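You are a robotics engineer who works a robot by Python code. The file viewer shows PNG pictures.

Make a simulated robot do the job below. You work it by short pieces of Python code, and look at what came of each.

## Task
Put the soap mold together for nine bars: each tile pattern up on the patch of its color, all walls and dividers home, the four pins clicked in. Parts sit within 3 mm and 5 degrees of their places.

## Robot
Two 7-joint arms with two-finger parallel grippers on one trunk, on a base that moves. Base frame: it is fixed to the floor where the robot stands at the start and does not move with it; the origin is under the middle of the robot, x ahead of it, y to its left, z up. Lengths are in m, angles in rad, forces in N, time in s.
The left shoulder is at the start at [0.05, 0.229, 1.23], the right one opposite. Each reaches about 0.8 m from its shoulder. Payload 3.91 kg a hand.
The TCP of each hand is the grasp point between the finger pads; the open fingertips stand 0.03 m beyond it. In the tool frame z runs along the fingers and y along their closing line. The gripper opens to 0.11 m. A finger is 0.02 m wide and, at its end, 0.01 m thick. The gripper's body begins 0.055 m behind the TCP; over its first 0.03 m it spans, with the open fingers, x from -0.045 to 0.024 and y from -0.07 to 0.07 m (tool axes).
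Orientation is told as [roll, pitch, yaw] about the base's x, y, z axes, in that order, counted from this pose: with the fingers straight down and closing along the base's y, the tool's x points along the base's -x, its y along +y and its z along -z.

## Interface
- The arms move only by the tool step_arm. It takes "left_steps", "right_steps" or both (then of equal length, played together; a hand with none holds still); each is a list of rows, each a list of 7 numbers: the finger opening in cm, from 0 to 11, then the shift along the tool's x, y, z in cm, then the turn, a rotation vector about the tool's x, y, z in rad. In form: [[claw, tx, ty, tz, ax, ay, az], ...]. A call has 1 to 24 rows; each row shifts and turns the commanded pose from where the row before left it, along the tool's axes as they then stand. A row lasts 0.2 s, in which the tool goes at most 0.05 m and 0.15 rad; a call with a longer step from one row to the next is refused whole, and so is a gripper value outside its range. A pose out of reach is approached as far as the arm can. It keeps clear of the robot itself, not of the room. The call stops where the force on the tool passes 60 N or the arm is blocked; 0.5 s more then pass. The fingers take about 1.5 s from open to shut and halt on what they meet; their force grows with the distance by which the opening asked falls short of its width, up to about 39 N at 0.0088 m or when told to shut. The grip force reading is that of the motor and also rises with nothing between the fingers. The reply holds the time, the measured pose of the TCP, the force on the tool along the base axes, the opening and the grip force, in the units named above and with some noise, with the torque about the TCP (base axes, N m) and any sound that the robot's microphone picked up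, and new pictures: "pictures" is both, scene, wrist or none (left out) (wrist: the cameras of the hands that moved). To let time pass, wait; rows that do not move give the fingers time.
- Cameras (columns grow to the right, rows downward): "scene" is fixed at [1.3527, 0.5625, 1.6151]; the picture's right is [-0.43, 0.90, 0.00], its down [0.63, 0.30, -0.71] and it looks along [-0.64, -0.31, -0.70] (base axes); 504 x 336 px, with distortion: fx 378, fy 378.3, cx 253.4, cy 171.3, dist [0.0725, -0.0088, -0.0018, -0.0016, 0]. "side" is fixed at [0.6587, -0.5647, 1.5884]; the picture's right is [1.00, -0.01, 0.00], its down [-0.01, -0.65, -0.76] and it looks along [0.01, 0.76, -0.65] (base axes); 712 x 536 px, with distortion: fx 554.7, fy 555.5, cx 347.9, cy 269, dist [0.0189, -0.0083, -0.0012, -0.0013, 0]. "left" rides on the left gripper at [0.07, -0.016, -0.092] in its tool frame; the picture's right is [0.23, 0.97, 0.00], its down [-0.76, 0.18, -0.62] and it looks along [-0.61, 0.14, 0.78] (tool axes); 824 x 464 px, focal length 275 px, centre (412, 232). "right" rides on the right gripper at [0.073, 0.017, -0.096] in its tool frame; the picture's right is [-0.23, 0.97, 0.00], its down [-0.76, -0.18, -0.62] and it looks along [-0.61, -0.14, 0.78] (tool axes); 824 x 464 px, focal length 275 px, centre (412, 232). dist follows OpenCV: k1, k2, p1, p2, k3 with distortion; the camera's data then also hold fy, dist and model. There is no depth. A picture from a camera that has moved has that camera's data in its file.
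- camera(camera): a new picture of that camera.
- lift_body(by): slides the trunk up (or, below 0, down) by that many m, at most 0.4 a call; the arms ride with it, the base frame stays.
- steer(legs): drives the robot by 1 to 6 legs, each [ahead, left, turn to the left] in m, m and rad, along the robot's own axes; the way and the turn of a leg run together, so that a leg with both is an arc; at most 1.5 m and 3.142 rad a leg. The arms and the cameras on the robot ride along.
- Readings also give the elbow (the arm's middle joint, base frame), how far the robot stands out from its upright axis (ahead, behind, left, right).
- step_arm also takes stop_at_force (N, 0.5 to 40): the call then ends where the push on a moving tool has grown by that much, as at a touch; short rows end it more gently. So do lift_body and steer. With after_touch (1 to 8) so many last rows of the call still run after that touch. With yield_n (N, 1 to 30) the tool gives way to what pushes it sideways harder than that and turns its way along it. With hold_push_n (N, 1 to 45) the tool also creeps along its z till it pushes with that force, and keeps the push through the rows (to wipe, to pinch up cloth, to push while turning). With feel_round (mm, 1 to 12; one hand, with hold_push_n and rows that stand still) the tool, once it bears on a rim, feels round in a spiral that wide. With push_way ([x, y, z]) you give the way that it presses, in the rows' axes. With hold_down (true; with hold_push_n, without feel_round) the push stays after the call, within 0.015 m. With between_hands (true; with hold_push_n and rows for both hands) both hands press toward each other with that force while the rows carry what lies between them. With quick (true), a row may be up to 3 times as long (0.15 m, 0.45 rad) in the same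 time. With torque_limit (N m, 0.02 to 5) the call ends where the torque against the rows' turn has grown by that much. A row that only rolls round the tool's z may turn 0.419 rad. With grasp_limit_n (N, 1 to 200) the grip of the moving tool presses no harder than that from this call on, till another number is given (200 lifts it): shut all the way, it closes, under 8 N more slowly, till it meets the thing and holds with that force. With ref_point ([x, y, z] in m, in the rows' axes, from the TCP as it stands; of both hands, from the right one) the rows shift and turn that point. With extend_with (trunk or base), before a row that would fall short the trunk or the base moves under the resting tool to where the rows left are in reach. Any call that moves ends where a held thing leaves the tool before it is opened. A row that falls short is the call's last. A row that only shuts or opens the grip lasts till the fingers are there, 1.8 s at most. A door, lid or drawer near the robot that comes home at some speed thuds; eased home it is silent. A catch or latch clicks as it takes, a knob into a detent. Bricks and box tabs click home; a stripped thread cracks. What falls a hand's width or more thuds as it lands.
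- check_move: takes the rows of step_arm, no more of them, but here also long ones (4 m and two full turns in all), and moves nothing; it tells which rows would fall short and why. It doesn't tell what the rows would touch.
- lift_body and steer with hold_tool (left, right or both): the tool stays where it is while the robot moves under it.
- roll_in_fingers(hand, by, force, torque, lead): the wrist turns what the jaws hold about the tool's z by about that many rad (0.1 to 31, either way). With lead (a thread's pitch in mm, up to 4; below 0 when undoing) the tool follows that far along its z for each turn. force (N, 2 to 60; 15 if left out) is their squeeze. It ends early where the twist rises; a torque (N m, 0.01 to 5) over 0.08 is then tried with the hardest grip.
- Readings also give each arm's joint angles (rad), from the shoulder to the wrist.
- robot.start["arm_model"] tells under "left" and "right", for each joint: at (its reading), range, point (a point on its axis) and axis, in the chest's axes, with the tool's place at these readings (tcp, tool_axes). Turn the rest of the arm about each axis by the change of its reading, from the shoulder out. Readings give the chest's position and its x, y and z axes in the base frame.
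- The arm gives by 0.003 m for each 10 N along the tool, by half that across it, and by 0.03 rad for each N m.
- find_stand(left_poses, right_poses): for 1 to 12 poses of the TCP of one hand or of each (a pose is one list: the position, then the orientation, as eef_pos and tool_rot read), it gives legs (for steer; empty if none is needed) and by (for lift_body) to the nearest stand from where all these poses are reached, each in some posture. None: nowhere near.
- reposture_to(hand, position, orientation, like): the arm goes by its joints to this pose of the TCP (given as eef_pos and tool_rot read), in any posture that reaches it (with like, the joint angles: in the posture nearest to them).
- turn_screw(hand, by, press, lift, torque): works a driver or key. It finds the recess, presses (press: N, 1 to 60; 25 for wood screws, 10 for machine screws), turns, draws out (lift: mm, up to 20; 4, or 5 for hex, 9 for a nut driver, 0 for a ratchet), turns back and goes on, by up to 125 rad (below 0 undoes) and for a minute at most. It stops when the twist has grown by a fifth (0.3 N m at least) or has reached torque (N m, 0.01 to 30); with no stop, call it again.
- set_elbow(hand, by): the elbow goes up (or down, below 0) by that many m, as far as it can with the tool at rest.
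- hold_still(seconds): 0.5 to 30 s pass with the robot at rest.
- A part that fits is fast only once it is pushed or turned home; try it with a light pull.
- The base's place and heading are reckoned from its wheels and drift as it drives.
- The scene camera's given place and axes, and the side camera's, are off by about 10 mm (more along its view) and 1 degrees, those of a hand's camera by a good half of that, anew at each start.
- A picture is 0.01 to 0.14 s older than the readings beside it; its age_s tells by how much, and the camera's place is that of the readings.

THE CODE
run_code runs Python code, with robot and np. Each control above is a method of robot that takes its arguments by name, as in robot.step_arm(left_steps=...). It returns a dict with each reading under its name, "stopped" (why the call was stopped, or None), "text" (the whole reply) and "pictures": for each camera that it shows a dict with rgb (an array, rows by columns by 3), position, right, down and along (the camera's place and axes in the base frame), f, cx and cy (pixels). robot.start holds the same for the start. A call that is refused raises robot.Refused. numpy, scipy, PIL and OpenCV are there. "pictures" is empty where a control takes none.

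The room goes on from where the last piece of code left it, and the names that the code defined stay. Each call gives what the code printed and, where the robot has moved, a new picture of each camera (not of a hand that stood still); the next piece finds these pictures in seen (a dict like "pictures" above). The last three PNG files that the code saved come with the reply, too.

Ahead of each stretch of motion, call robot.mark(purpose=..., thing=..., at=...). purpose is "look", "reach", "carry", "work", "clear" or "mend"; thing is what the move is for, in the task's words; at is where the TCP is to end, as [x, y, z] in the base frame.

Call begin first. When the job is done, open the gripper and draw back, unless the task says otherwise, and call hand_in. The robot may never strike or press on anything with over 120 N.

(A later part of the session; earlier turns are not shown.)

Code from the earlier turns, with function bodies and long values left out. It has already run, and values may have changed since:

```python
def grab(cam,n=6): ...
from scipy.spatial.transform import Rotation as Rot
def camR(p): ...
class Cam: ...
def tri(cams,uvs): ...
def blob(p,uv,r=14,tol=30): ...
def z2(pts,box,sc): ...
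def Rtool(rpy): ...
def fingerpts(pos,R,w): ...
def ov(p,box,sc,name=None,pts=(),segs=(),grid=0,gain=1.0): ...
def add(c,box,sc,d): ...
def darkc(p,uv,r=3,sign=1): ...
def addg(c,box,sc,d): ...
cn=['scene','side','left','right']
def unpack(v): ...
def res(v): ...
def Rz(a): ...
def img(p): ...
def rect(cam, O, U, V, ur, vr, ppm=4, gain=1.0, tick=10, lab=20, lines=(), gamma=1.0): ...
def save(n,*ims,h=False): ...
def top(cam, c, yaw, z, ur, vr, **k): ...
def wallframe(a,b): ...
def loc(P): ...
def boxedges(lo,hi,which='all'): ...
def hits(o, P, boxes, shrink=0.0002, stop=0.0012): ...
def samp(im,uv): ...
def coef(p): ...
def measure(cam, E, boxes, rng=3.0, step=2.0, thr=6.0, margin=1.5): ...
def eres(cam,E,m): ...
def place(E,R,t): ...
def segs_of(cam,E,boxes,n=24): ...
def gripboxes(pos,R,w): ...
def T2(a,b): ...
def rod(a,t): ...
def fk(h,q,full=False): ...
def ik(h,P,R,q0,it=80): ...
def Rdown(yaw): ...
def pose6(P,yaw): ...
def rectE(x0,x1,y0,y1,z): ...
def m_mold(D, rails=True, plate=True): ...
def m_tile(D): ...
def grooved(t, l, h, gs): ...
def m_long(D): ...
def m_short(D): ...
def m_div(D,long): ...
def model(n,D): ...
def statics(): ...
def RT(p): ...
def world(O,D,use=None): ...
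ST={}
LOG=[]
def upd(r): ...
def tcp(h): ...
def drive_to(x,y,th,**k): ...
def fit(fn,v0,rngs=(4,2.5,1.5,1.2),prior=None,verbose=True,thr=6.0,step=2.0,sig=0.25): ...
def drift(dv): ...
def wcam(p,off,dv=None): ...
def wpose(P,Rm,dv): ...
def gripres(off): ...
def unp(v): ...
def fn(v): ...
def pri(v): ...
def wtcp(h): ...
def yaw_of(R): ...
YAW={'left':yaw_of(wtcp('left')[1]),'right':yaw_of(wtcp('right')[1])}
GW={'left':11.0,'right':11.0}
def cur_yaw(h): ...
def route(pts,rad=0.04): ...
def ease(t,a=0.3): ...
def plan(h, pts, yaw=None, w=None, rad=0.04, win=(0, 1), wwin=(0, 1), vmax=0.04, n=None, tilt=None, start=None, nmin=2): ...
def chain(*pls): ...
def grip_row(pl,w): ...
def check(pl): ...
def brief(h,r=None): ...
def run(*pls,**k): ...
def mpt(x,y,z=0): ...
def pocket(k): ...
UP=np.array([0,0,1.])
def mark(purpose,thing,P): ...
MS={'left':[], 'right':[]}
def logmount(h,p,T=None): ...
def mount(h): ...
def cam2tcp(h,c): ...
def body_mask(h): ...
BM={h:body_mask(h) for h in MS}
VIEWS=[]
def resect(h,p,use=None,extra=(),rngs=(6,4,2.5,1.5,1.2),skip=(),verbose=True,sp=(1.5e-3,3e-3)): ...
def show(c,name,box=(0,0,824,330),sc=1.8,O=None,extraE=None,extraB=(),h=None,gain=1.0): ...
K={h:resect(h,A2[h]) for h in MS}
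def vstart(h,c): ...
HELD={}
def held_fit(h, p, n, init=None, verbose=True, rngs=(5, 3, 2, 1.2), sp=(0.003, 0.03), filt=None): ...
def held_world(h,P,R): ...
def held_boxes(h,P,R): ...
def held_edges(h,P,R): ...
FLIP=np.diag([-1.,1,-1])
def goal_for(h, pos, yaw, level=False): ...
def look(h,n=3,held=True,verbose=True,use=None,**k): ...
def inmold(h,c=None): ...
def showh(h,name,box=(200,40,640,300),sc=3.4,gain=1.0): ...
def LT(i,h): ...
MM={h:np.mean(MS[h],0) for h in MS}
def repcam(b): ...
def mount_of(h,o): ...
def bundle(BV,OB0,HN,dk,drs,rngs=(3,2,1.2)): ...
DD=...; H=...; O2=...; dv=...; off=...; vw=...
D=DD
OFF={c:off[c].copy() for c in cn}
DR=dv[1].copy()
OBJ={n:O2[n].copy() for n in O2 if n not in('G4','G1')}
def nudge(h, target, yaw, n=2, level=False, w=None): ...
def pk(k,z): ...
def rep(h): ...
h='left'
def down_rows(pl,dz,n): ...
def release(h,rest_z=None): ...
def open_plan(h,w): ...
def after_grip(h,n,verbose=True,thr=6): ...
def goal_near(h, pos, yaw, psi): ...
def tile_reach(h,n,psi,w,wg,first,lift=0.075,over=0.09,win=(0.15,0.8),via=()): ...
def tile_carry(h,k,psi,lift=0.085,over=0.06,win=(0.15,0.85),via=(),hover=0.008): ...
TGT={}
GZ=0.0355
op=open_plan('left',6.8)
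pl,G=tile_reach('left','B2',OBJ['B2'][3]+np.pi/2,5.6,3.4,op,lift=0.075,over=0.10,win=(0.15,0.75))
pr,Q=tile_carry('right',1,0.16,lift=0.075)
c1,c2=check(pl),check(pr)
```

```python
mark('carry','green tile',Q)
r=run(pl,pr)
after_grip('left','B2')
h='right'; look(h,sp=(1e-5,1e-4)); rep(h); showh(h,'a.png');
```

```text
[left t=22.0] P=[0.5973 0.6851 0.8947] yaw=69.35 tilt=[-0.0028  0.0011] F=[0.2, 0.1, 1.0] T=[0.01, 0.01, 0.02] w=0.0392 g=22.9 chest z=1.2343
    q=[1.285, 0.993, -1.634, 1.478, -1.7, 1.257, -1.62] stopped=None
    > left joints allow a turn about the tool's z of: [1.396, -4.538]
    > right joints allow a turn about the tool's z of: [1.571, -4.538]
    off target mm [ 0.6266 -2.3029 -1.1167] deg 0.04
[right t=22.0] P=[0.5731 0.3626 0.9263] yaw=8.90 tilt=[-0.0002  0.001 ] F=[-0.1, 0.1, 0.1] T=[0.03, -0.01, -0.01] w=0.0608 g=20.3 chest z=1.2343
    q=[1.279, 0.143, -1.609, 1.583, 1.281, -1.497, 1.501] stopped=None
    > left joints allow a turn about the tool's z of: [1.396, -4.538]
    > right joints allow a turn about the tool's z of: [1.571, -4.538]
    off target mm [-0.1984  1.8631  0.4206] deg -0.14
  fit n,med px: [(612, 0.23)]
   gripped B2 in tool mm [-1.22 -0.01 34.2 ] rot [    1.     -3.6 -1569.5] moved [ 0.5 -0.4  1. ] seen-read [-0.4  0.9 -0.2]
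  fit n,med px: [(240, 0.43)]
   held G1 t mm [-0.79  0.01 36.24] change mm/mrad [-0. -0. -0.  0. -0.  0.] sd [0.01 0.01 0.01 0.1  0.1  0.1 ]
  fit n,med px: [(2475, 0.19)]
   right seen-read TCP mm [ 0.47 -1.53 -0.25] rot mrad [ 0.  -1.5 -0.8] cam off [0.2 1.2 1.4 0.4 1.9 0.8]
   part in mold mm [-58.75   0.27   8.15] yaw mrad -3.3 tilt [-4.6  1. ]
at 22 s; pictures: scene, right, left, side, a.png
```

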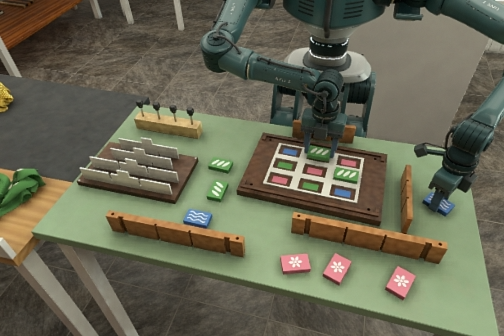

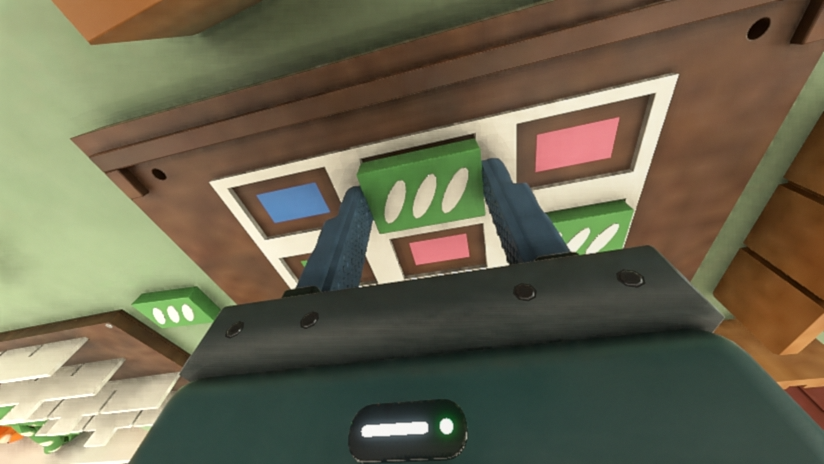

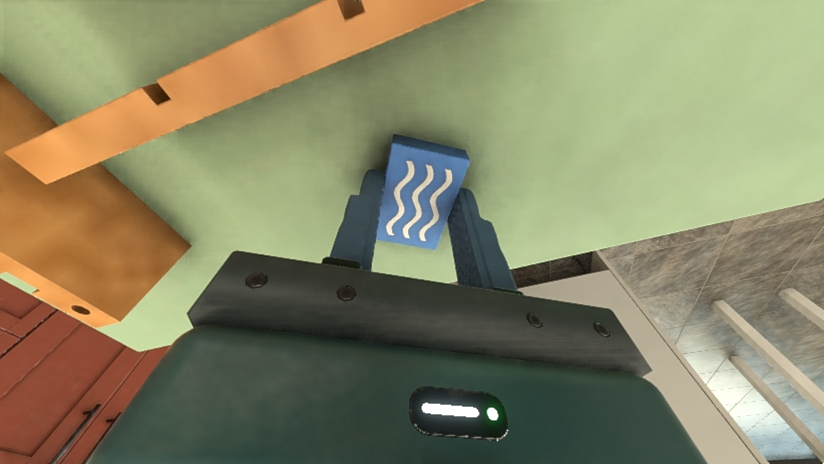

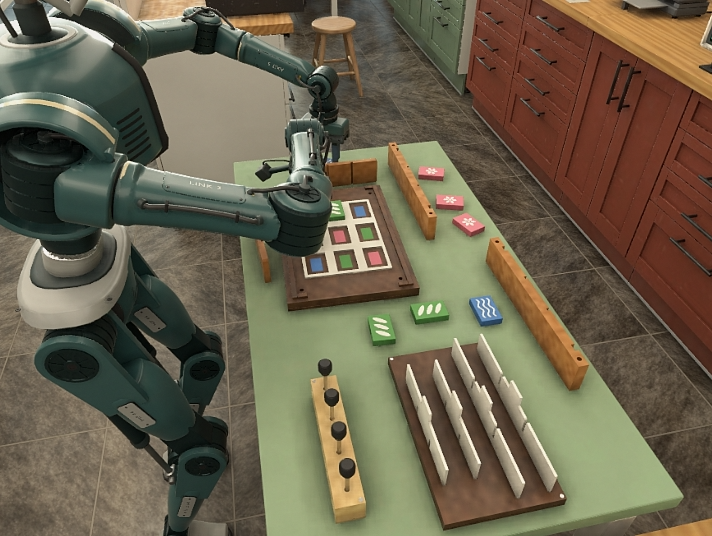

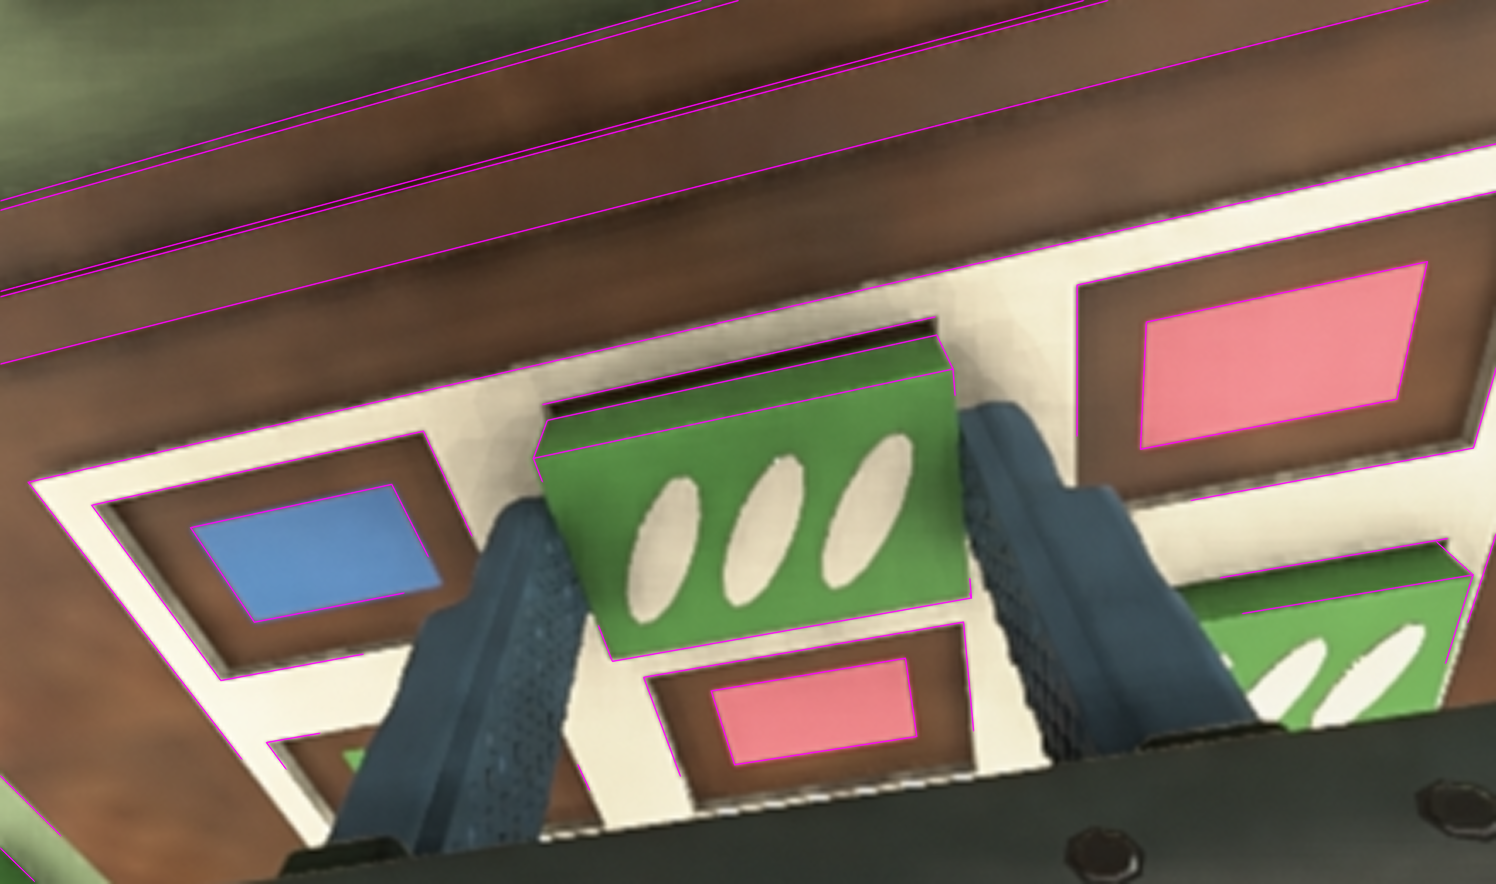

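```python
TS=(5e-4,5e-4,3e-5,2e-3,2e-3,2e-3)
held_fit(h,K[h].p,'G1',sp=TS,rngs=(2,1.2)); rep(h)
def wrap(a,p=np.pi): return (a+p/2)%p-p/2
def seat_tile(h):
    k,a=TGT[h]; t,y,tl=inmold(h); a=y-wrap(y)
    pl=nudge(h,pk(k,min(t[2],0.0062)),a,n=1); pl=chain(pl,down_rows(pl,min(t[2],0.0062)+0.001,3))
    r=run(pl,stop_at_force=3)
    look(h,sp=(1e-5,1e-4),verbose=False); t,y,tl=rep(h); return t
seat_tile(h); showh(h,'a.png',sc=2.5);
```

```text
fit n,med px: [(239, 0.17)]
   held G1 t mm [-0.54 -0.19 36.2 ] change mm/mrad [-0.3 -0.2  0.  -0.3 -2.1  0.4] sd [0.02 0.03 0.03 1.63 1.2  0.92]
   part in mold mm [-59.     0.08   8.2 ] yaw mrad -2.8 tilt [-4.9 -1.1]
[right t=23.6] P=[0.5734 0.3615 0.9191] yaw=9.36 tilt=[-0.0005  0.003 ] F=[-0.5, -0.7, 0.5] T=[0.03, -0.03, -0.02] w=0.0608 g=19.9 chest z=1.2343
    q=[1.267, 0.141, -1.618, 1.573, 1.269, -1.485, 1.487] stopped=stopped in row 4 (right hand): the force on the tool changed by as much as was asked; the commanded pose now lies on the row's line, as far along as the tool got
    > right joints allow a turn about the tool's z of: [1.571, -4.538]
    > stopped in row 4 (right hand): the force on the tool changed by as much as was asked; the commanded pose now lies on the row's line, as far along as the tool got
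    off target mm [-0.1402  0.5103  2.2455] deg 0.15
   part in mold mm [-58.47  -0.11   0.6 ] yaw mrad 5.8 tilt [-4.7 -1.5]
at 24 s; pictures: scene, right, side, a.png
```

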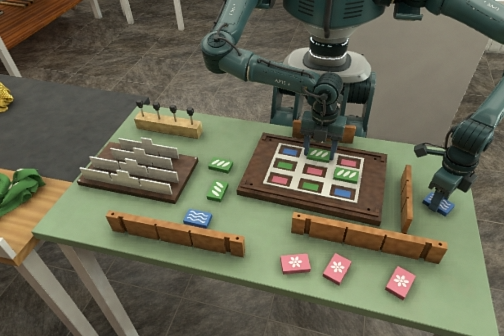

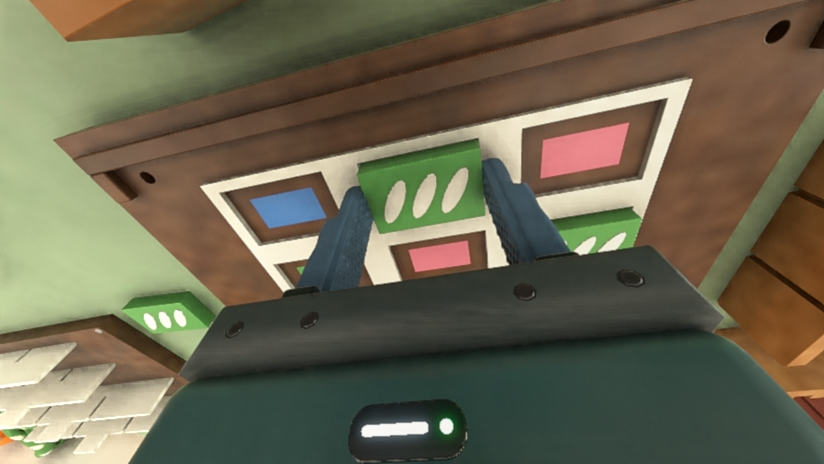

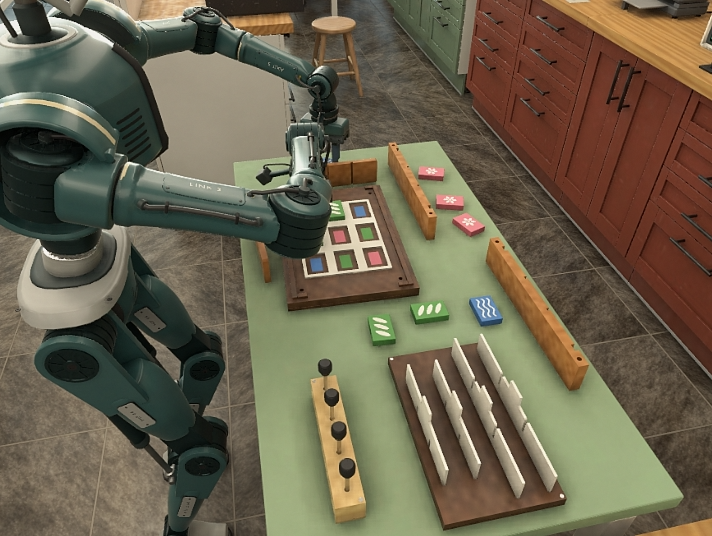

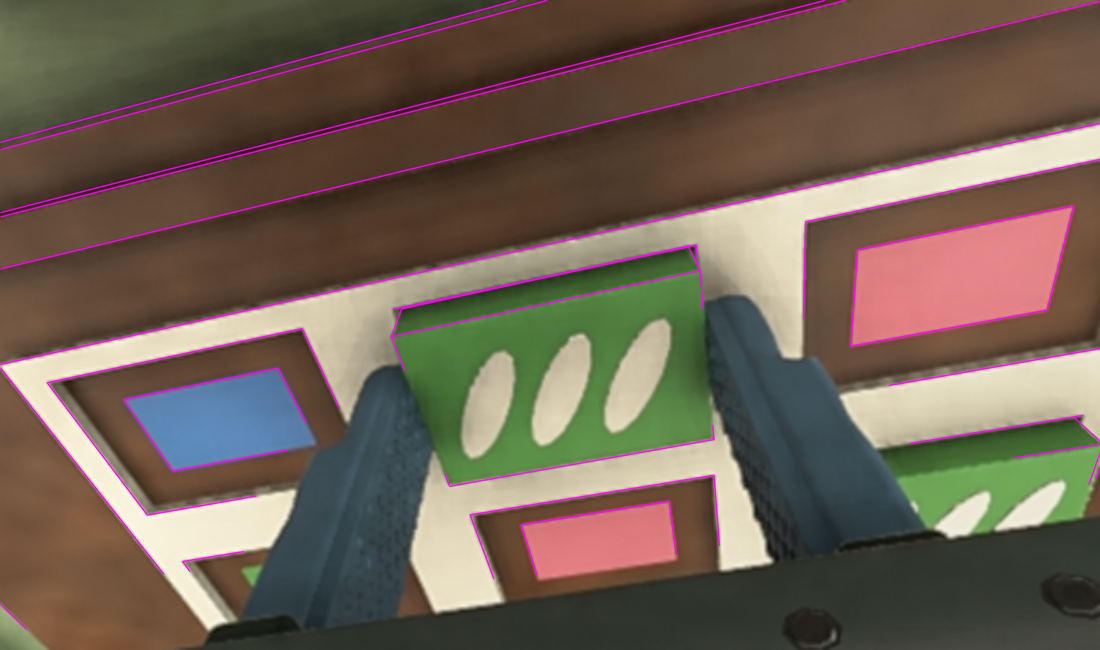

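```python
op=open_plan('right',6.8); release('right')
pr,G=tile_reach('right','G2',OBJ['G2'][3],7.8,5.6,op,lift=0.045,over=0.065)
pl,Q=tile_carry('left',8,1.73,lift=0.105,over=0.08)
c1,c2=check(pl),check(pr); print(len(pl['rows']),len(pr['rows']),c1,c2)
assert c1.startswith('every') and c2.startswith('every')
mark('carry','blue tile',Q)
r=run(pl,pr)
after_grip('right','G2')
h='left'; look(h,sp=TS); rep(h); showh(h,'a.png',sc=2.5);
```

```text
13 14 every row is in reach every row is in reach
[left t=27.6] P=[0.6756 0.4621 0.9246] yaw=98.91 tilt=[-0.0024  0.0027] F=[0.1, 0.0, -0.1] T=[0.0, -0.02, -0.01] w=0.0392 g=22.7 chest z=1.2319
    q=[1.353, 0.452, -1.613, 1.374, -1.735, 1.4, -0.672] stopped=None
    > left joints allow a turn about the tool's z of: [2.269, -3.665]
    > right joints allow a turn about the tool's z of: [2.094, -3.84]
    off target mm [-2.1985  0.9488  0.7395] deg -0.02
[right t=27.6] P=[0.7056 0.1132 0.8964] yaw=7.07 tilt=[0.0009 0.0011] F=[0.2, 0.3, 0.0] T=[-0.01, -0.01, 0.0] w=0.0611 g=19.1 chest z=1.2319
    q=[1.239, 0.782, -1.566, 1.597, 1.328, -1.349, 0.916] stopped=None
    > left joints allow a turn about the tool's z of: [2.269, -3.665]
    > right joints allow a turn about the tool's z of: [2.094, -3.84]
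    off target mm [-2.2425 -0.3864  0.5833] deg 0.1
  fit n,med px: [(1586, 0.17)]
   gripped G2 in tool mm [-1.48 -0.43 35.45] rot [-1.9 -0.6  1.6] moved [-0.1 -0.5  1.3] seen-read [ 0.6  0.1 -0.6]
  fit n,med px: [(179, 0.19)]
   held B2 t mm [-0.91 -0.44 34.16] change mm/mrad [ 0.4 -0.3  0.   4.8  1.1  1.4] sd [0.03 0.03 0.03 1.28 1.72 0.92]
  fit n,med px: [(2601, 0.23)]
   left seen-read TCP mm [ 1.4  -0.69 -0.18] rot mrad [ 0.4 -0.9  1. ] cam off [-0.3  1.1  1.2  0.5 -0.8 -0.4]
   part in mold mm [58.65 84.07  8.6 ] yaw mrad 2.0 tilt [6.  1.5]
at 28 s; pictures: scene, right, left, side, a.png
```

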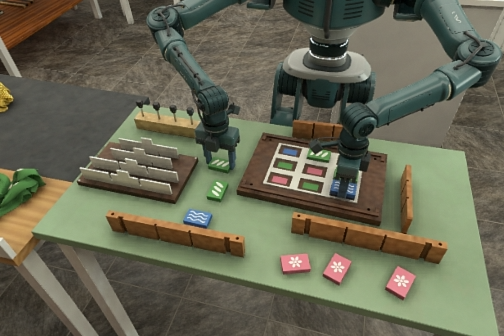

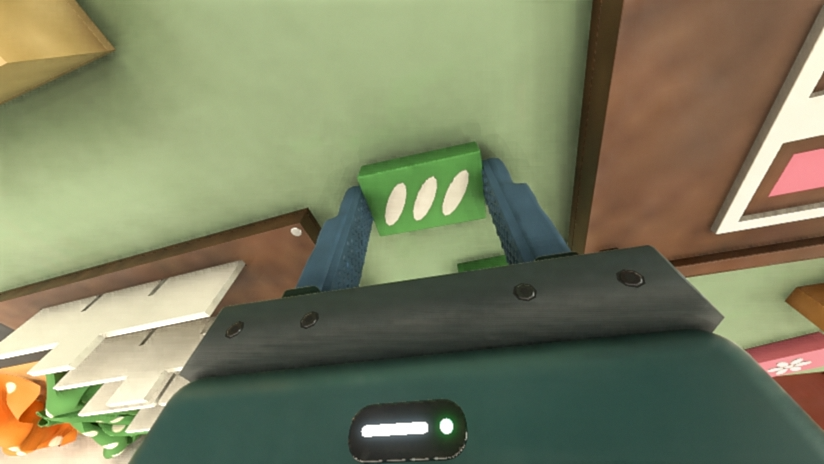

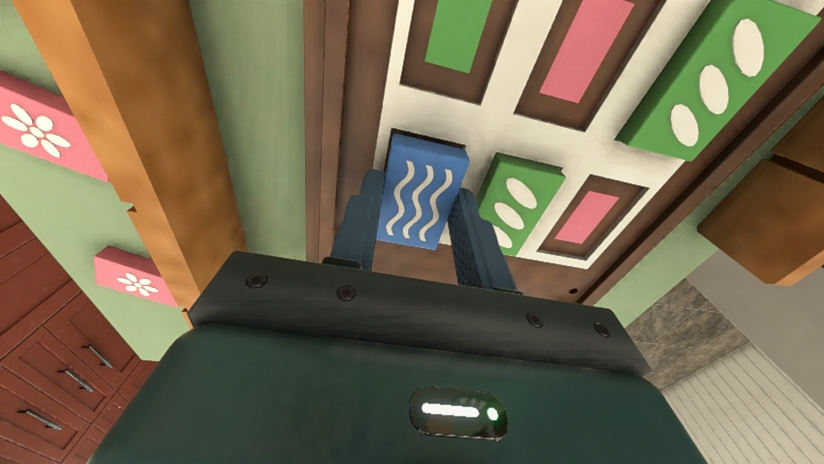

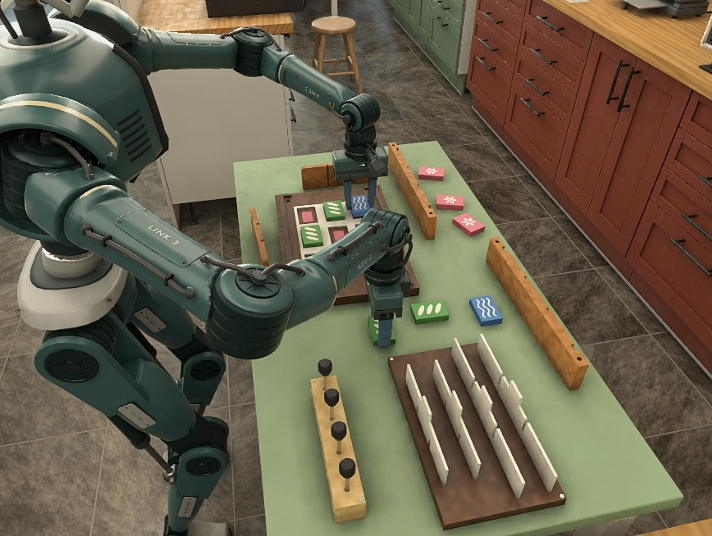

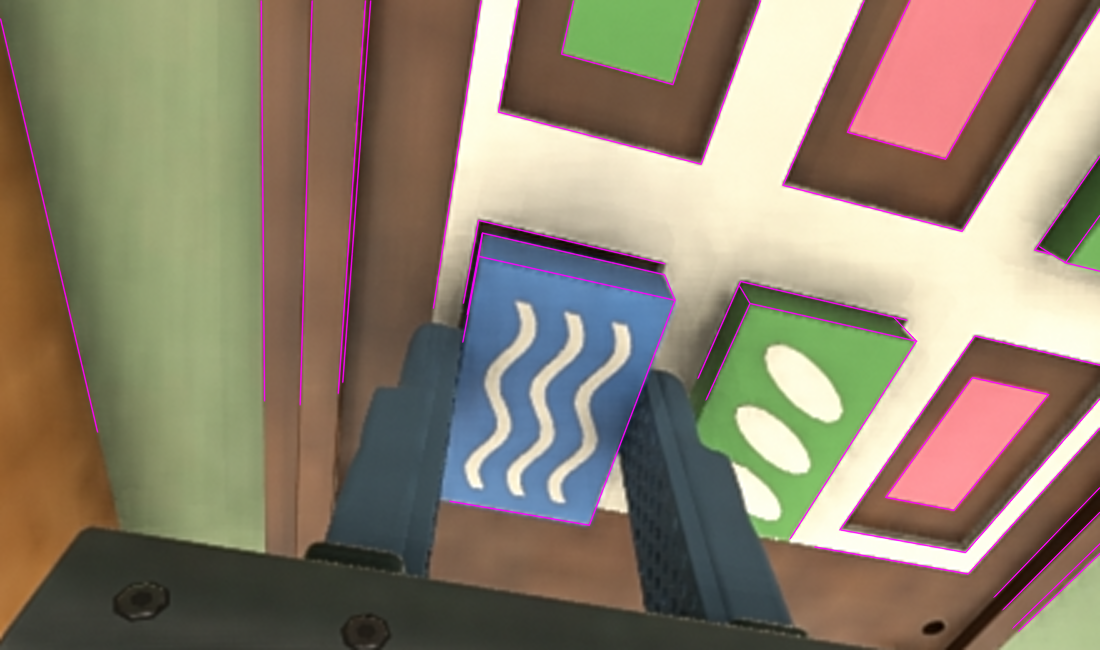

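```python
seat_tile('left')
FX={c:grab(c,3) for c in('scene','side')}
FC={c:wcam(FX[c],OFF[c]) for c in FX}
x0,y0,t0=ST['robot x, y, heading']
def rb(x,y,z): return wpose(Rz(t0)@np.array([x,y,z])+[x0,y0,0],np.eye(3),DR)[0]
def lines(c):
    out=[]
    for z in(0.86,):
        for x in(0.0,0.05,0.1):
            out.append((c.proj(rb(x,-0.2,z)),c.proj(rb(x,0.2,z))))
        for y in(-0.2,0,0.2): out.append((c.proj(rb(0,y,z)),c.proj(rb(0.1,y,z))))
    return out
save('a.png',ov(FX['side'],(0,200,280,500),3.2,segs=lines(FC['side']),gain=1.4),ov(FX['scene'],(260,10,400,150),5,segs=lines(FC['scene']),gain=1.4),h=True)
```

```text
[left t=29.1] P=[0.6786 0.4611 0.9173] yaw=98.91 tilt=[-0.0024  0.0027] F=[-1.1, 0.3, 0.0] T=[-0.01, 0.01, -0.02] w=0.0392 g=22.9 chest z=1.2318
    q=[1.34, 0.443, -1.618, 1.358, -1.744, 1.386, -0.679] stopped=stopped in row 4 (left hand): the force on the tool changed by as much as was asked; the commanded pose now lies on the row's line, as far along as the tool got
    > left joints allow a turn about the tool's z of: [2.269, -3.665]
    > stopped in row 4 (left hand): the force on the tool changed by as much as was asked; the commanded pose now lies on the row's line, as far along as the tool got
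    off target mm [ 1.2171 -0.3699  2.478 ] deg 0.09
   part in mold mm [59.93 83.68  1.08] yaw mrad 1.7 tilt [6.1 1.2]
at 29 s; pictures: scene, left, side, a.png
```

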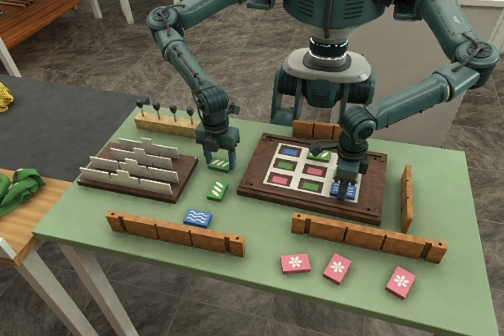

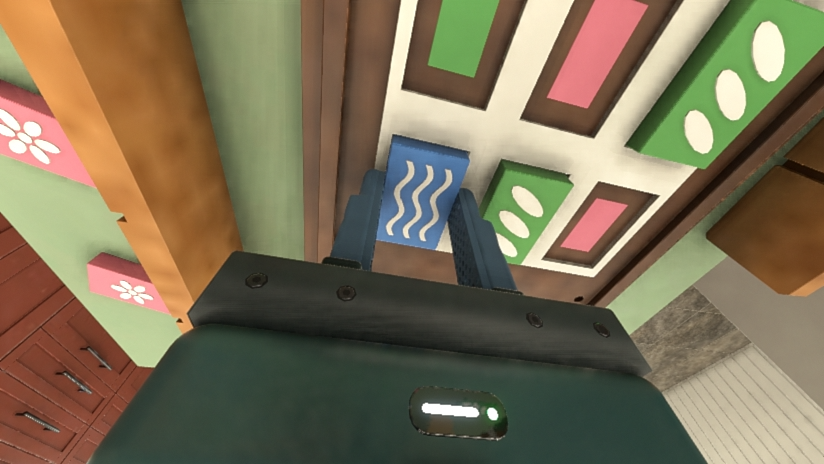

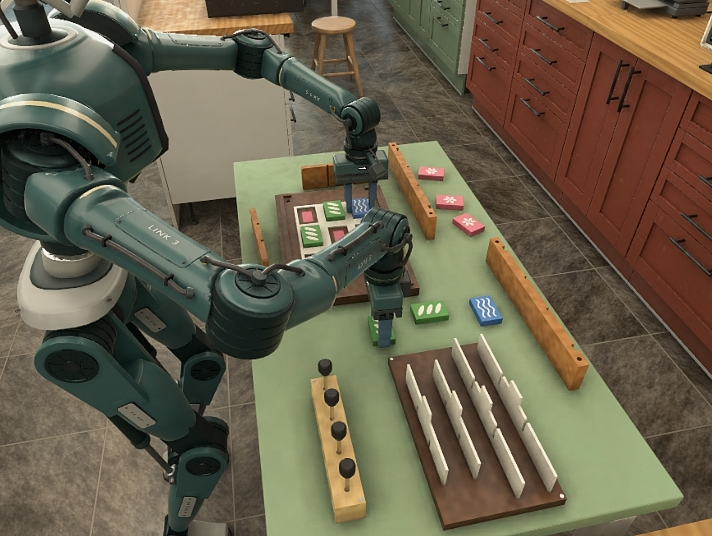

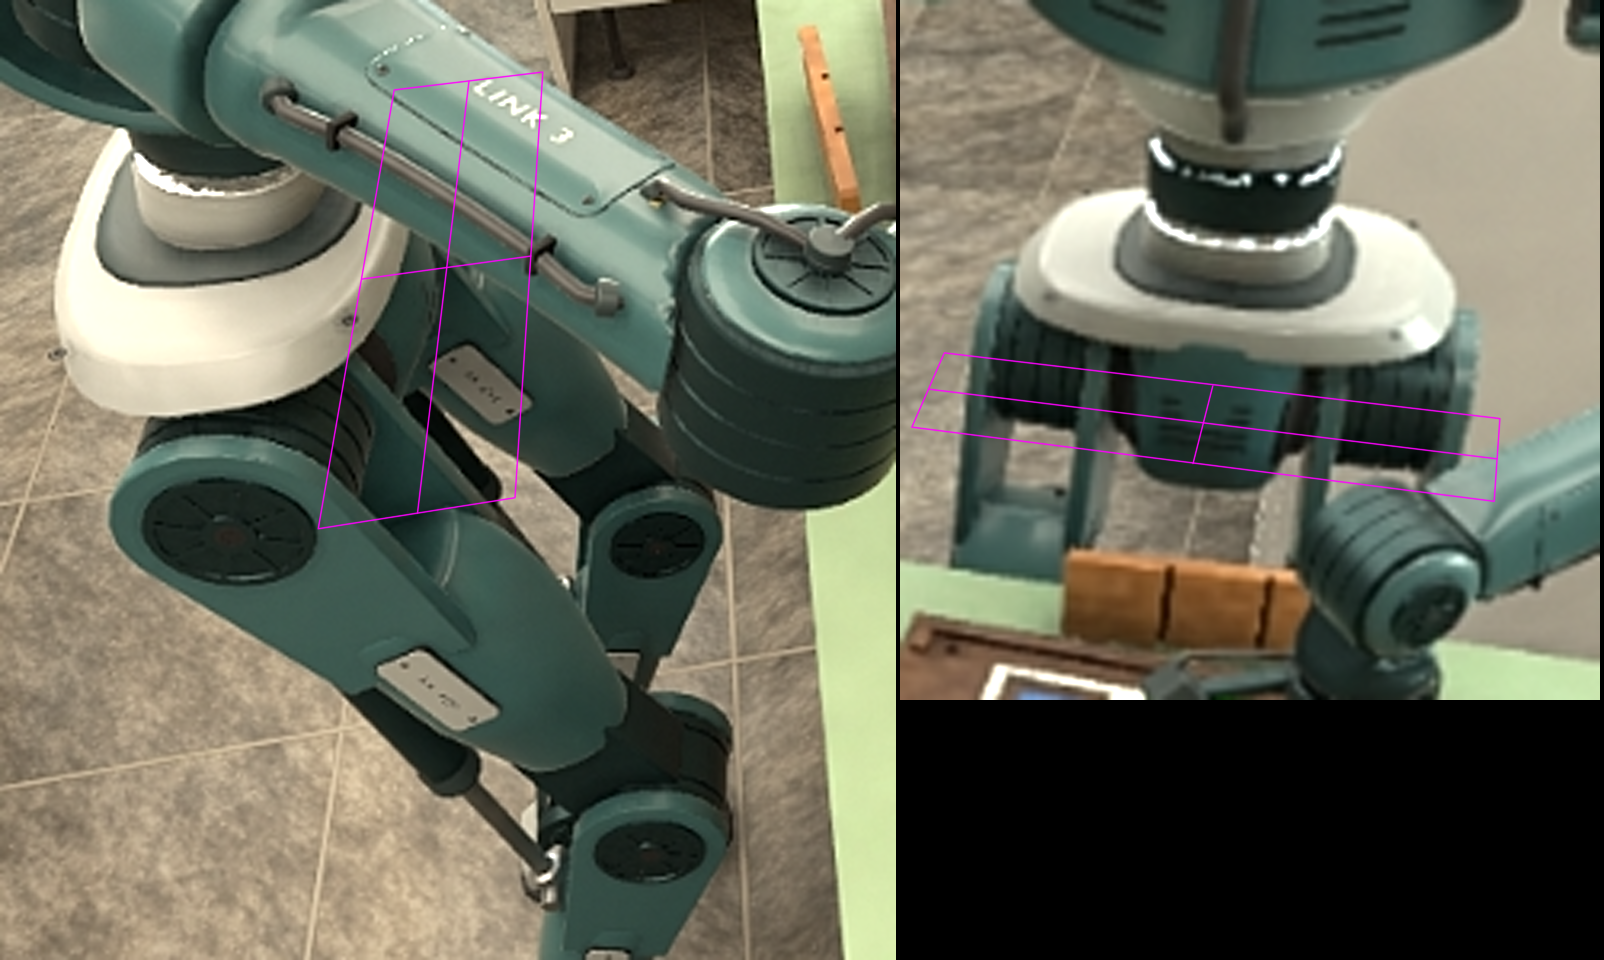

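```python
ST2=np.array([-0.3175,-0.10,0]); SH=RT(OBJ['M'])[0]@(ST2-np.array([-0.456,-0.06,0]))   # shift of the coming drive
op=open_plan('left',4.5); release('left')
W=OBJ['P3'][:3]+UP*(GZ+0.105)-SH; P=op['end'][0]
pl=chain(op,plan('left',[P+UP*0.08,W],yaw=OBJ['P3'][3],w=7.8,start=op['end'],win=(0.25,1),wwin=(0.25,0.9)))
pr,Q=tile_carry('right',3,0.16,lift=0.07,over=0.05)
c1,c2=check(pl),check(pr); print(len(pl['rows']),len(pr['rows']),c1,c2)
assert c1.startswith('every') and c2.startswith('every')
mark('carry','green tile',Q)
r=run(pl,pr)
h='right'; look(h,sp=TS); t,y,tl=rep(h)
if np.abs(t[:2]-pk(3,0)[:2]).max()<0.0025 and t[2]>0.005: seat_tile(h)
showh(h,'a.png',sc=2.5);
```

```text
11 9 every row is in reach every row is in reach
[left t=31.8] P=[0.7162 0.6618 1.0033] yaw=78.63 tilt=[ 0.0016 -0.0024] F=[0.3, -0.3, -0.4] T=[0.03, 0.01, 0.0] w=0.0776 g=0.1 chest z=1.2324
    q=[1.478, 0.63, -1.534, 0.993, -1.627, 1.511, -1.604] stopped=None
    > left joints allow a turn about the tool's z of: [1.396, -4.538]
    > right joints allow a turn about the tool's z of: [1.745, -4.189]
    off target mm [-1.1628 -1.5987  2.4833] deg -0.36
[right t=31.8] P=[0.6431 0.2861 0.9282] yaw=8.67 tilt=[0.0005 0.0031] F=[0.5, -0.3, 0.3] T=[-0.04, 0.0, 0.01] w=0.0611 g=19.5 chest z=1.2324
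    q=[1.29, 0.365, -1.569, 1.585, 1.309, -1.478, 1.278] stopped=None
    > left joints allow a turn about the tool's z of: [1.396, -4.538]
    > right joints allow a turn about the tool's z of: [1.745, -4.189]
    off target mm [-1.0115 -1.1442  3.093 ] deg -0.24
  fit n,med px: [(220, 0.11)]
   held G2 t mm [-1.33 -0.41 35.46] change mm/mrad [-0.2  0.  -0.   1.2 -2.3 -0.4] sd [0.02 0.03 0.03 1.59 1.33 0.94]
  fit n,med px: [(1839, 0.2)]
   right seen-read TCP mm [-0.15  0.19 -0.69] rot mrad [-0.9 -1.8  0.7] cam off [ 0.4  0.1  0.2 -0.4 -0.3  0.6]
   part in mold mm [ -1.49 -84.81  10.39] yaw mrad -3.9 tilt [-0.8 -1.5]
[right t=33.0] P=[0.644  0.2876 0.9202] yaw=9.13 tilt=[-0.0015  0.0028] F=[-1.0, -0.7, 0.5] T=[-0.01, 0.04, -0.05] w=0.0611 g=18.9 chest z=1.2324
    q=[1.279, 0.356, -1.573, 1.564, 1.3, -1.468, 1.262] stopped=stopped in row 4 (right hand): the force on the tool changed by as much as was asked; the commanded pose now lies on the row's line, as far along as the tool got
    > right joints allow a turn about the tool's z of: [1.745, -4.189]
    > stopped in row 4 (right hand): the force on the tool changed by as much as was asked; the commanded pose now lies on the row's line, as far along as the tool got
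    off target mm [-0.3105  0.3406  4.0778] deg -0.01
   part in mold mm [  0.26 -83.54   3.75] yaw mrad 4.4 tilt [-1.1 -1. ]
at 33 s; pictures: scene, right, left, side, a.png
```

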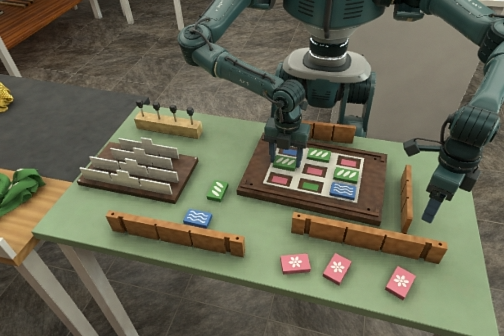

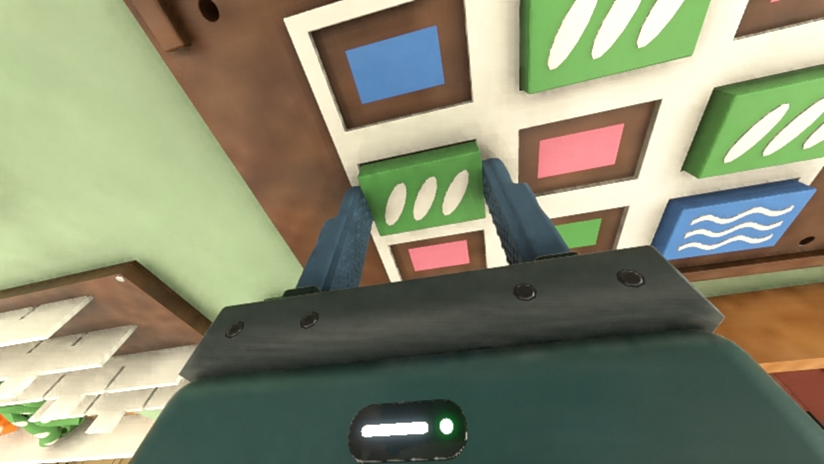

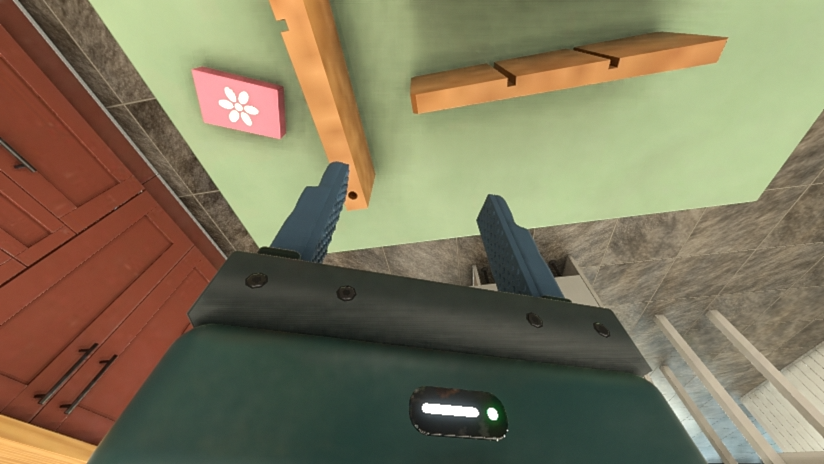

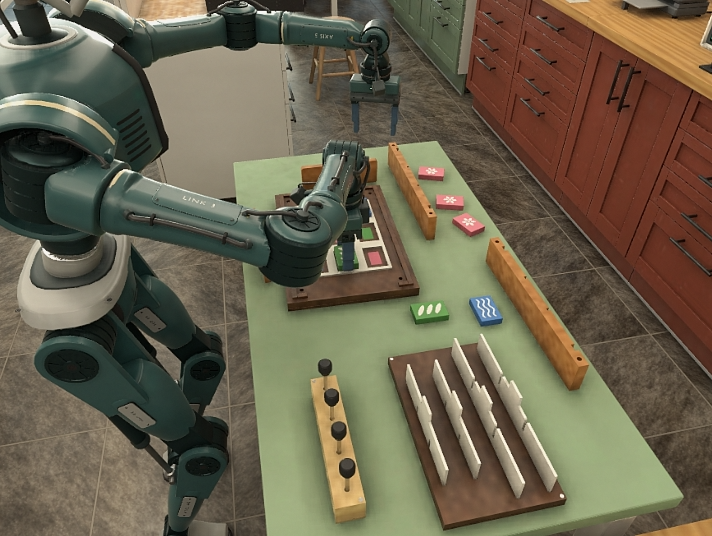

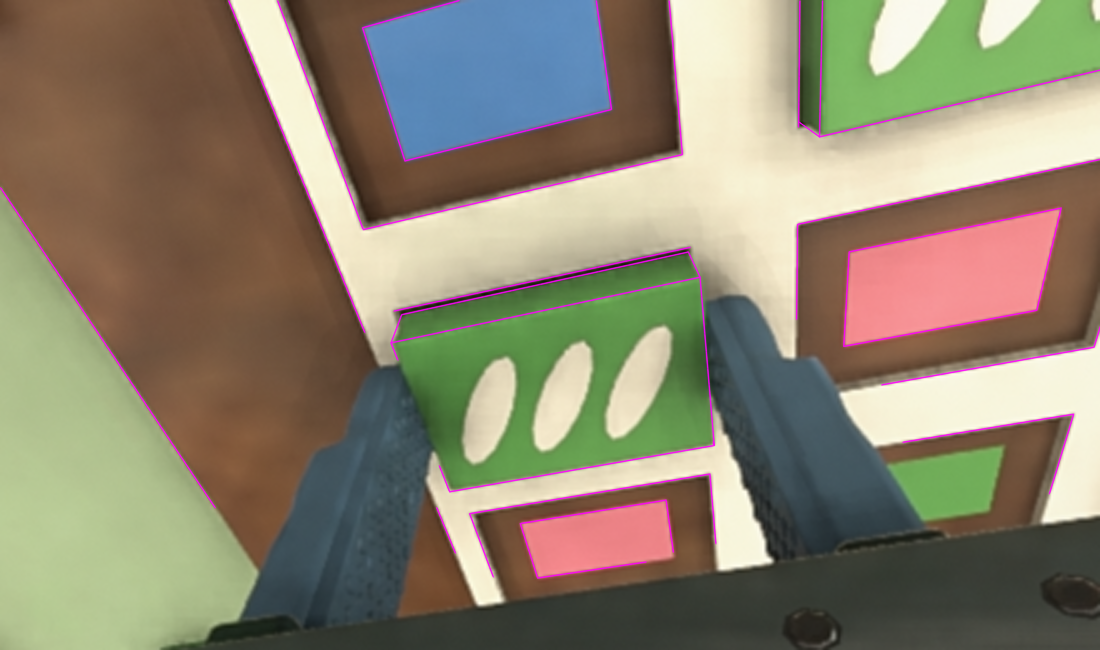

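```python
p=K['right'].p
save('a.png',ov(p,(345,130,500,245),9,gain=1.0))
print(LOG[-1]['text'])
```

```text
t: 33.0
left_eef_pos: [0.7156, 0.6584, 1.0033]
left_tool_rot: [-0.002, -0.004, 1.375]
left_wrist_force: [-0.4, 0.4, -0.6]
left_torque: [0.04, -0.01, 0.01]
left_gripper_width: 0.0776
left_grasp_force: 0.0
left_joint angles: [1.478, 0.632, -1.534, 0.995, -1.628, 1.511, -1.602]
left_elbow: [0.4156, 0.6874, 1.2085]
right_eef_pos: [0.6438, 0.2841, 0.9202]
right_tool_rot: [-0.001, 0.003, 0.16]
right_wrist_force: [-1.0, -0.7, 0.5]
right_torque: [-0.01, 0.04, -0.05]
right_gripper_width: 0.0611
right_grasp_force: 18.9
right_joint angles: [1.279, 0.356, -1.573, 1.564, 1.3, -1.468, 1.262]
right_elbow: [0.5782, -0.006, 1.1502]
right joints allow a turn about the tool's z of: [1.745, -4.189]
trunk travel left (down, up): [-0.453, 0.05]
robot x, y, heading: [0.1904, 0.2384, 0.199]
stands out: [0.66, 0.295, 0.454, 0.375]
chest position: [0.1898, 0.2394, 1.2324]
chest axes: [[0.9804, 0.1971, 0.0001], [-0.1971, 0.9804, 0.0001], [-0.0001, -0.0001, 1.0]]
stopped in row 4 (right hand): the force on the tool changed by as much as was asked; the commanded pose now lies on the row's line, as far along as the tool got
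at 33 s; pictures: a.png
```

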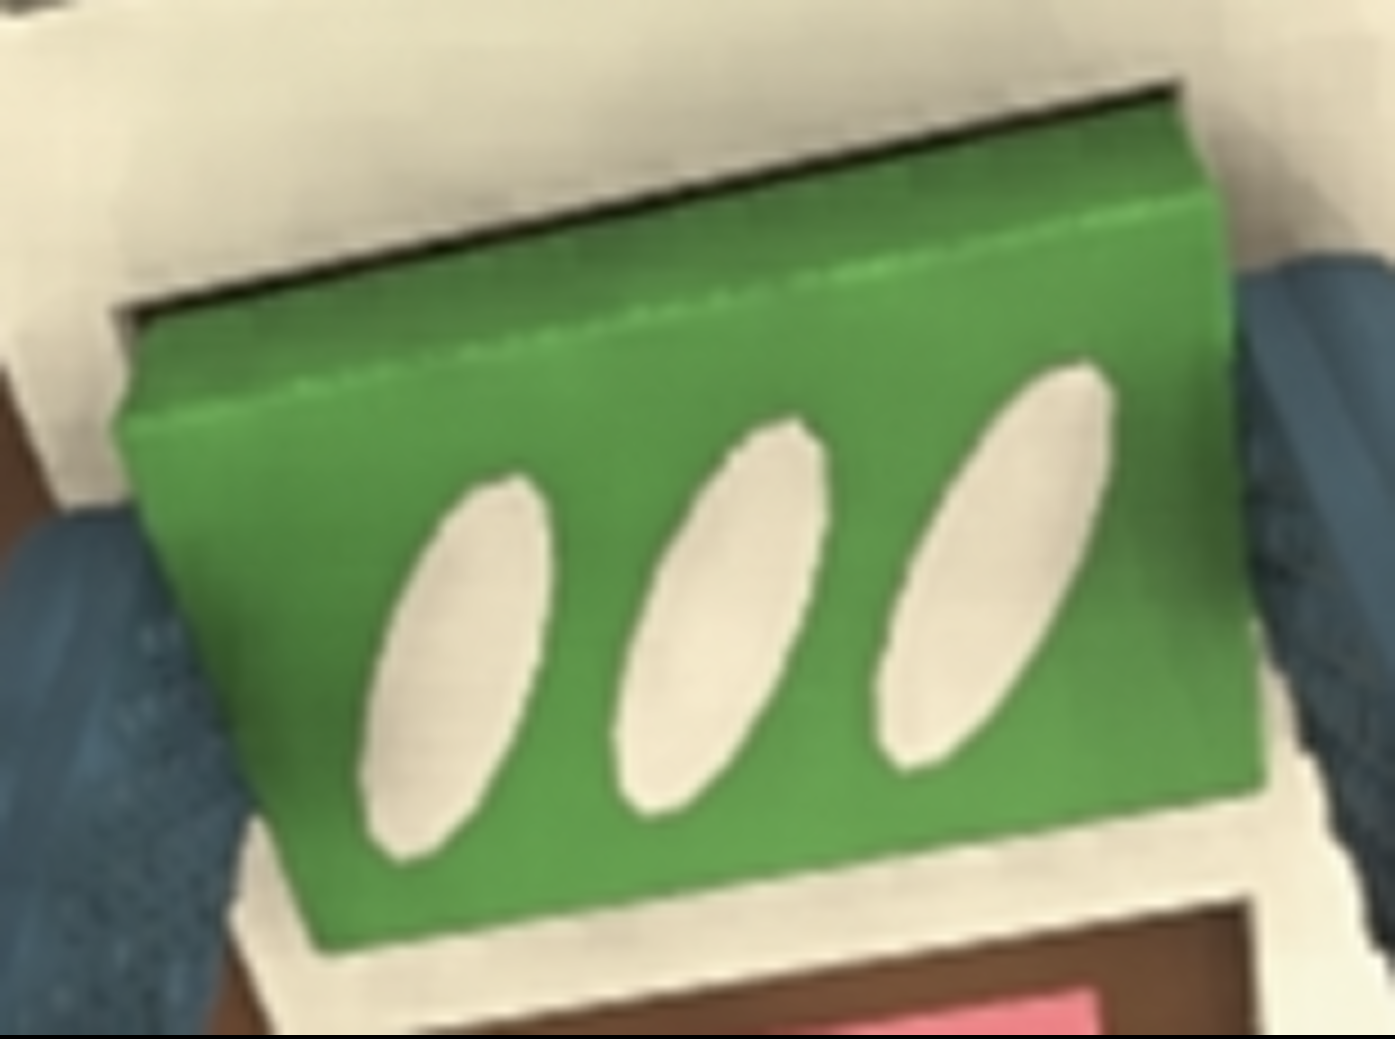

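```python
def shift(h,d,n=1,dyaw=0,w=None,start=None):
    P,R,y,w0=start or vstart(h,K[h]); dw=RT(OBJ['M'])[0]@np.array(d,float); w=w0 if w is None else w
    return dict(h=h,rows=[[float(w),*map(float,100*dw/n@R),*map(float,np.array([0,0,dyaw/n])@R)]]*n,Ps=(P+dw)[None],Rs=[R],end=(P+dw,Rz(dyaw)@R,y+dyaw,w))
h='right'; pl=shift(h,[-0.0005,-0.0007,0]); pl=chain(pl,down_rows(pl,0.0048,3))
r=run(pl,stop_at_force=3); look(h,sp=(1e-5,1e-4),verbose=False); rep(h);
```

```text
[right t=34.1] P=[0.643  0.2869 0.919 ] yaw=9.13 tilt=[0.0008 0.0011] F=[-0.9, 0.6, 0.6] T=[0.05, 0.01, -0.06] w=0.0611 g=18.9 chest z=1.2336
    q=[1.274, 0.358, -1.574, 1.562, 1.295, -1.461, 1.258] stopped=None
    > right joints allow a turn about the tool's z of: [1.745, -4.189]
    off target mm [-1.1143 -0.1467  2.9207] deg -0.06
   part in mold mm [  0.11 -83.79   1.15] yaw mrad 4.6 tilt [ 1.1 -2. ]
at 34 s; pictures: scene, side
```

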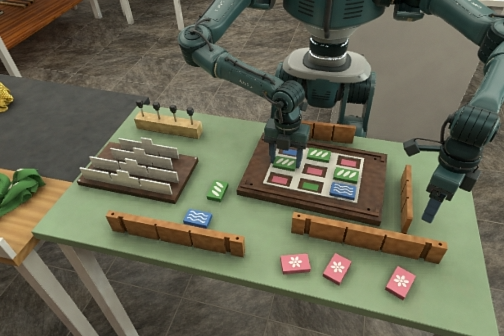

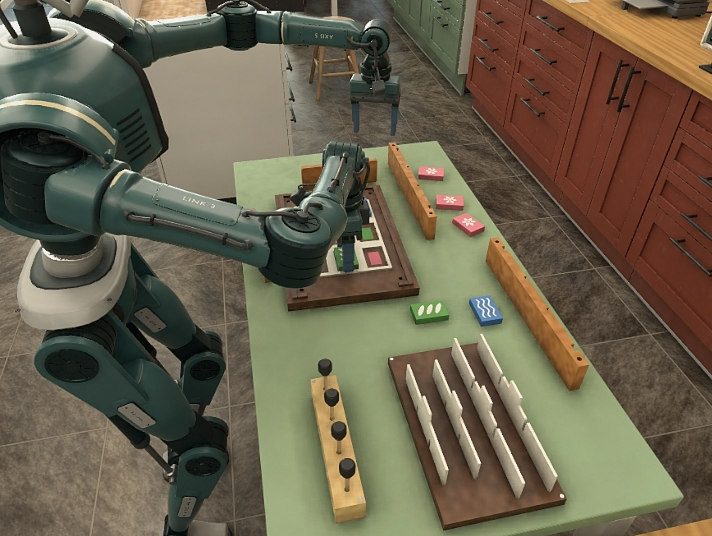

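```python
op=open_plan('right',6.8); release('right')
pr,G=tile_reach('right','G3',OBJ['G3'][3]-np.pi,7.8,5.6,op,lift=0.045,over=0.065,win=(0.1,0.85))
c2=check(pr); print(len(pr['rows']),c2); assert c2.startswith('every')
mark('reach','green tile',G)
r=run(pr); after_grip('right','G3')
pr,Q=tile_carry('right',7,0.16,lift=0.07,over=0.05,win=(0.1,0.88))
c2=check(pr); print(len(pr['rows']),c2); assert c2.startswith('every') and 0.058<ST['right_gripper_width']<0.063
mark('carry','green tile',Q)
r=run(pr)
h='right'; look(h,sp=TS); t,y,tl=rep(h); showh(h,'a.png',sc=2.5);
```

```text
27 every row is in reach
[right t=40.6] P=[0.7975 0.1549 0.8931] yaw=-79.79 tilt=[ 0.0004 -0.002 ] F=[-1.2, 0.7, 0.4] T=[0.04, -0.03, -0.02] w=0.061 g=21.2 chest z=1.2335
    q=[1.218, 0.461, -1.408, 1.038, 1.297, -1.41, 2.166] stopped=None
    > right joints allow a turn about the tool's z of: [0.873, -5.061]
    off target mm [-0.4467 -1.1388 -2.7167] deg 0.15
  fit n,med px: [(721, 0.14)]
   gripped G3 in tool mm [ 0.98 -0.29 33.72] rot [-3.8 -0.2 -2.9] moved [ 0.   0.2 -0.3] seen-read [0.8 0.4 0.9]
24 every row is in reach
[right t=45.7] P=[0.6919 0.3792 0.9212] yaw=8.96 tilt=[-0.0046  0.0033] F=[0.4, -0.7, -0.1] T=[-0.01, -0.01, -0.01] w=0.061 g=20.9 chest z=1.2333
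    q=[1.3, -0.005, -1.534, 1.009, 1.323, -1.463, 1.063] stopped=None
    > right joints allow a turn about the tool's z of: [1.92, -4.014]
    off target mm [ 0.1469 -0.5881 -2.1774] deg -0.21
  fit n,med px: [(244, 0.21)]
   held G3 t mm [ 0.95 -0.09 33.66] change mm/mrad [ 0.   0.2  0.1 -0.1 -6.6 -0.5] sd [0.02 0.03 0.03 1.67 1.39 0.95]
  fit n,med px: [(2079, 0.19)]
   right seen-read TCP mm [1.47 0.44 0.97] rot mrad [ 1.1 -0.4  1. ] cam off [ 0.8  1.   0.2  0.8  1.  -0.4]
   part in mold mm [60.53 -0.3   6.85] yaw mrad -3.2 tilt [-6.8 -3.4]
at 46 s; pictures: scene, right, side, a.png
```

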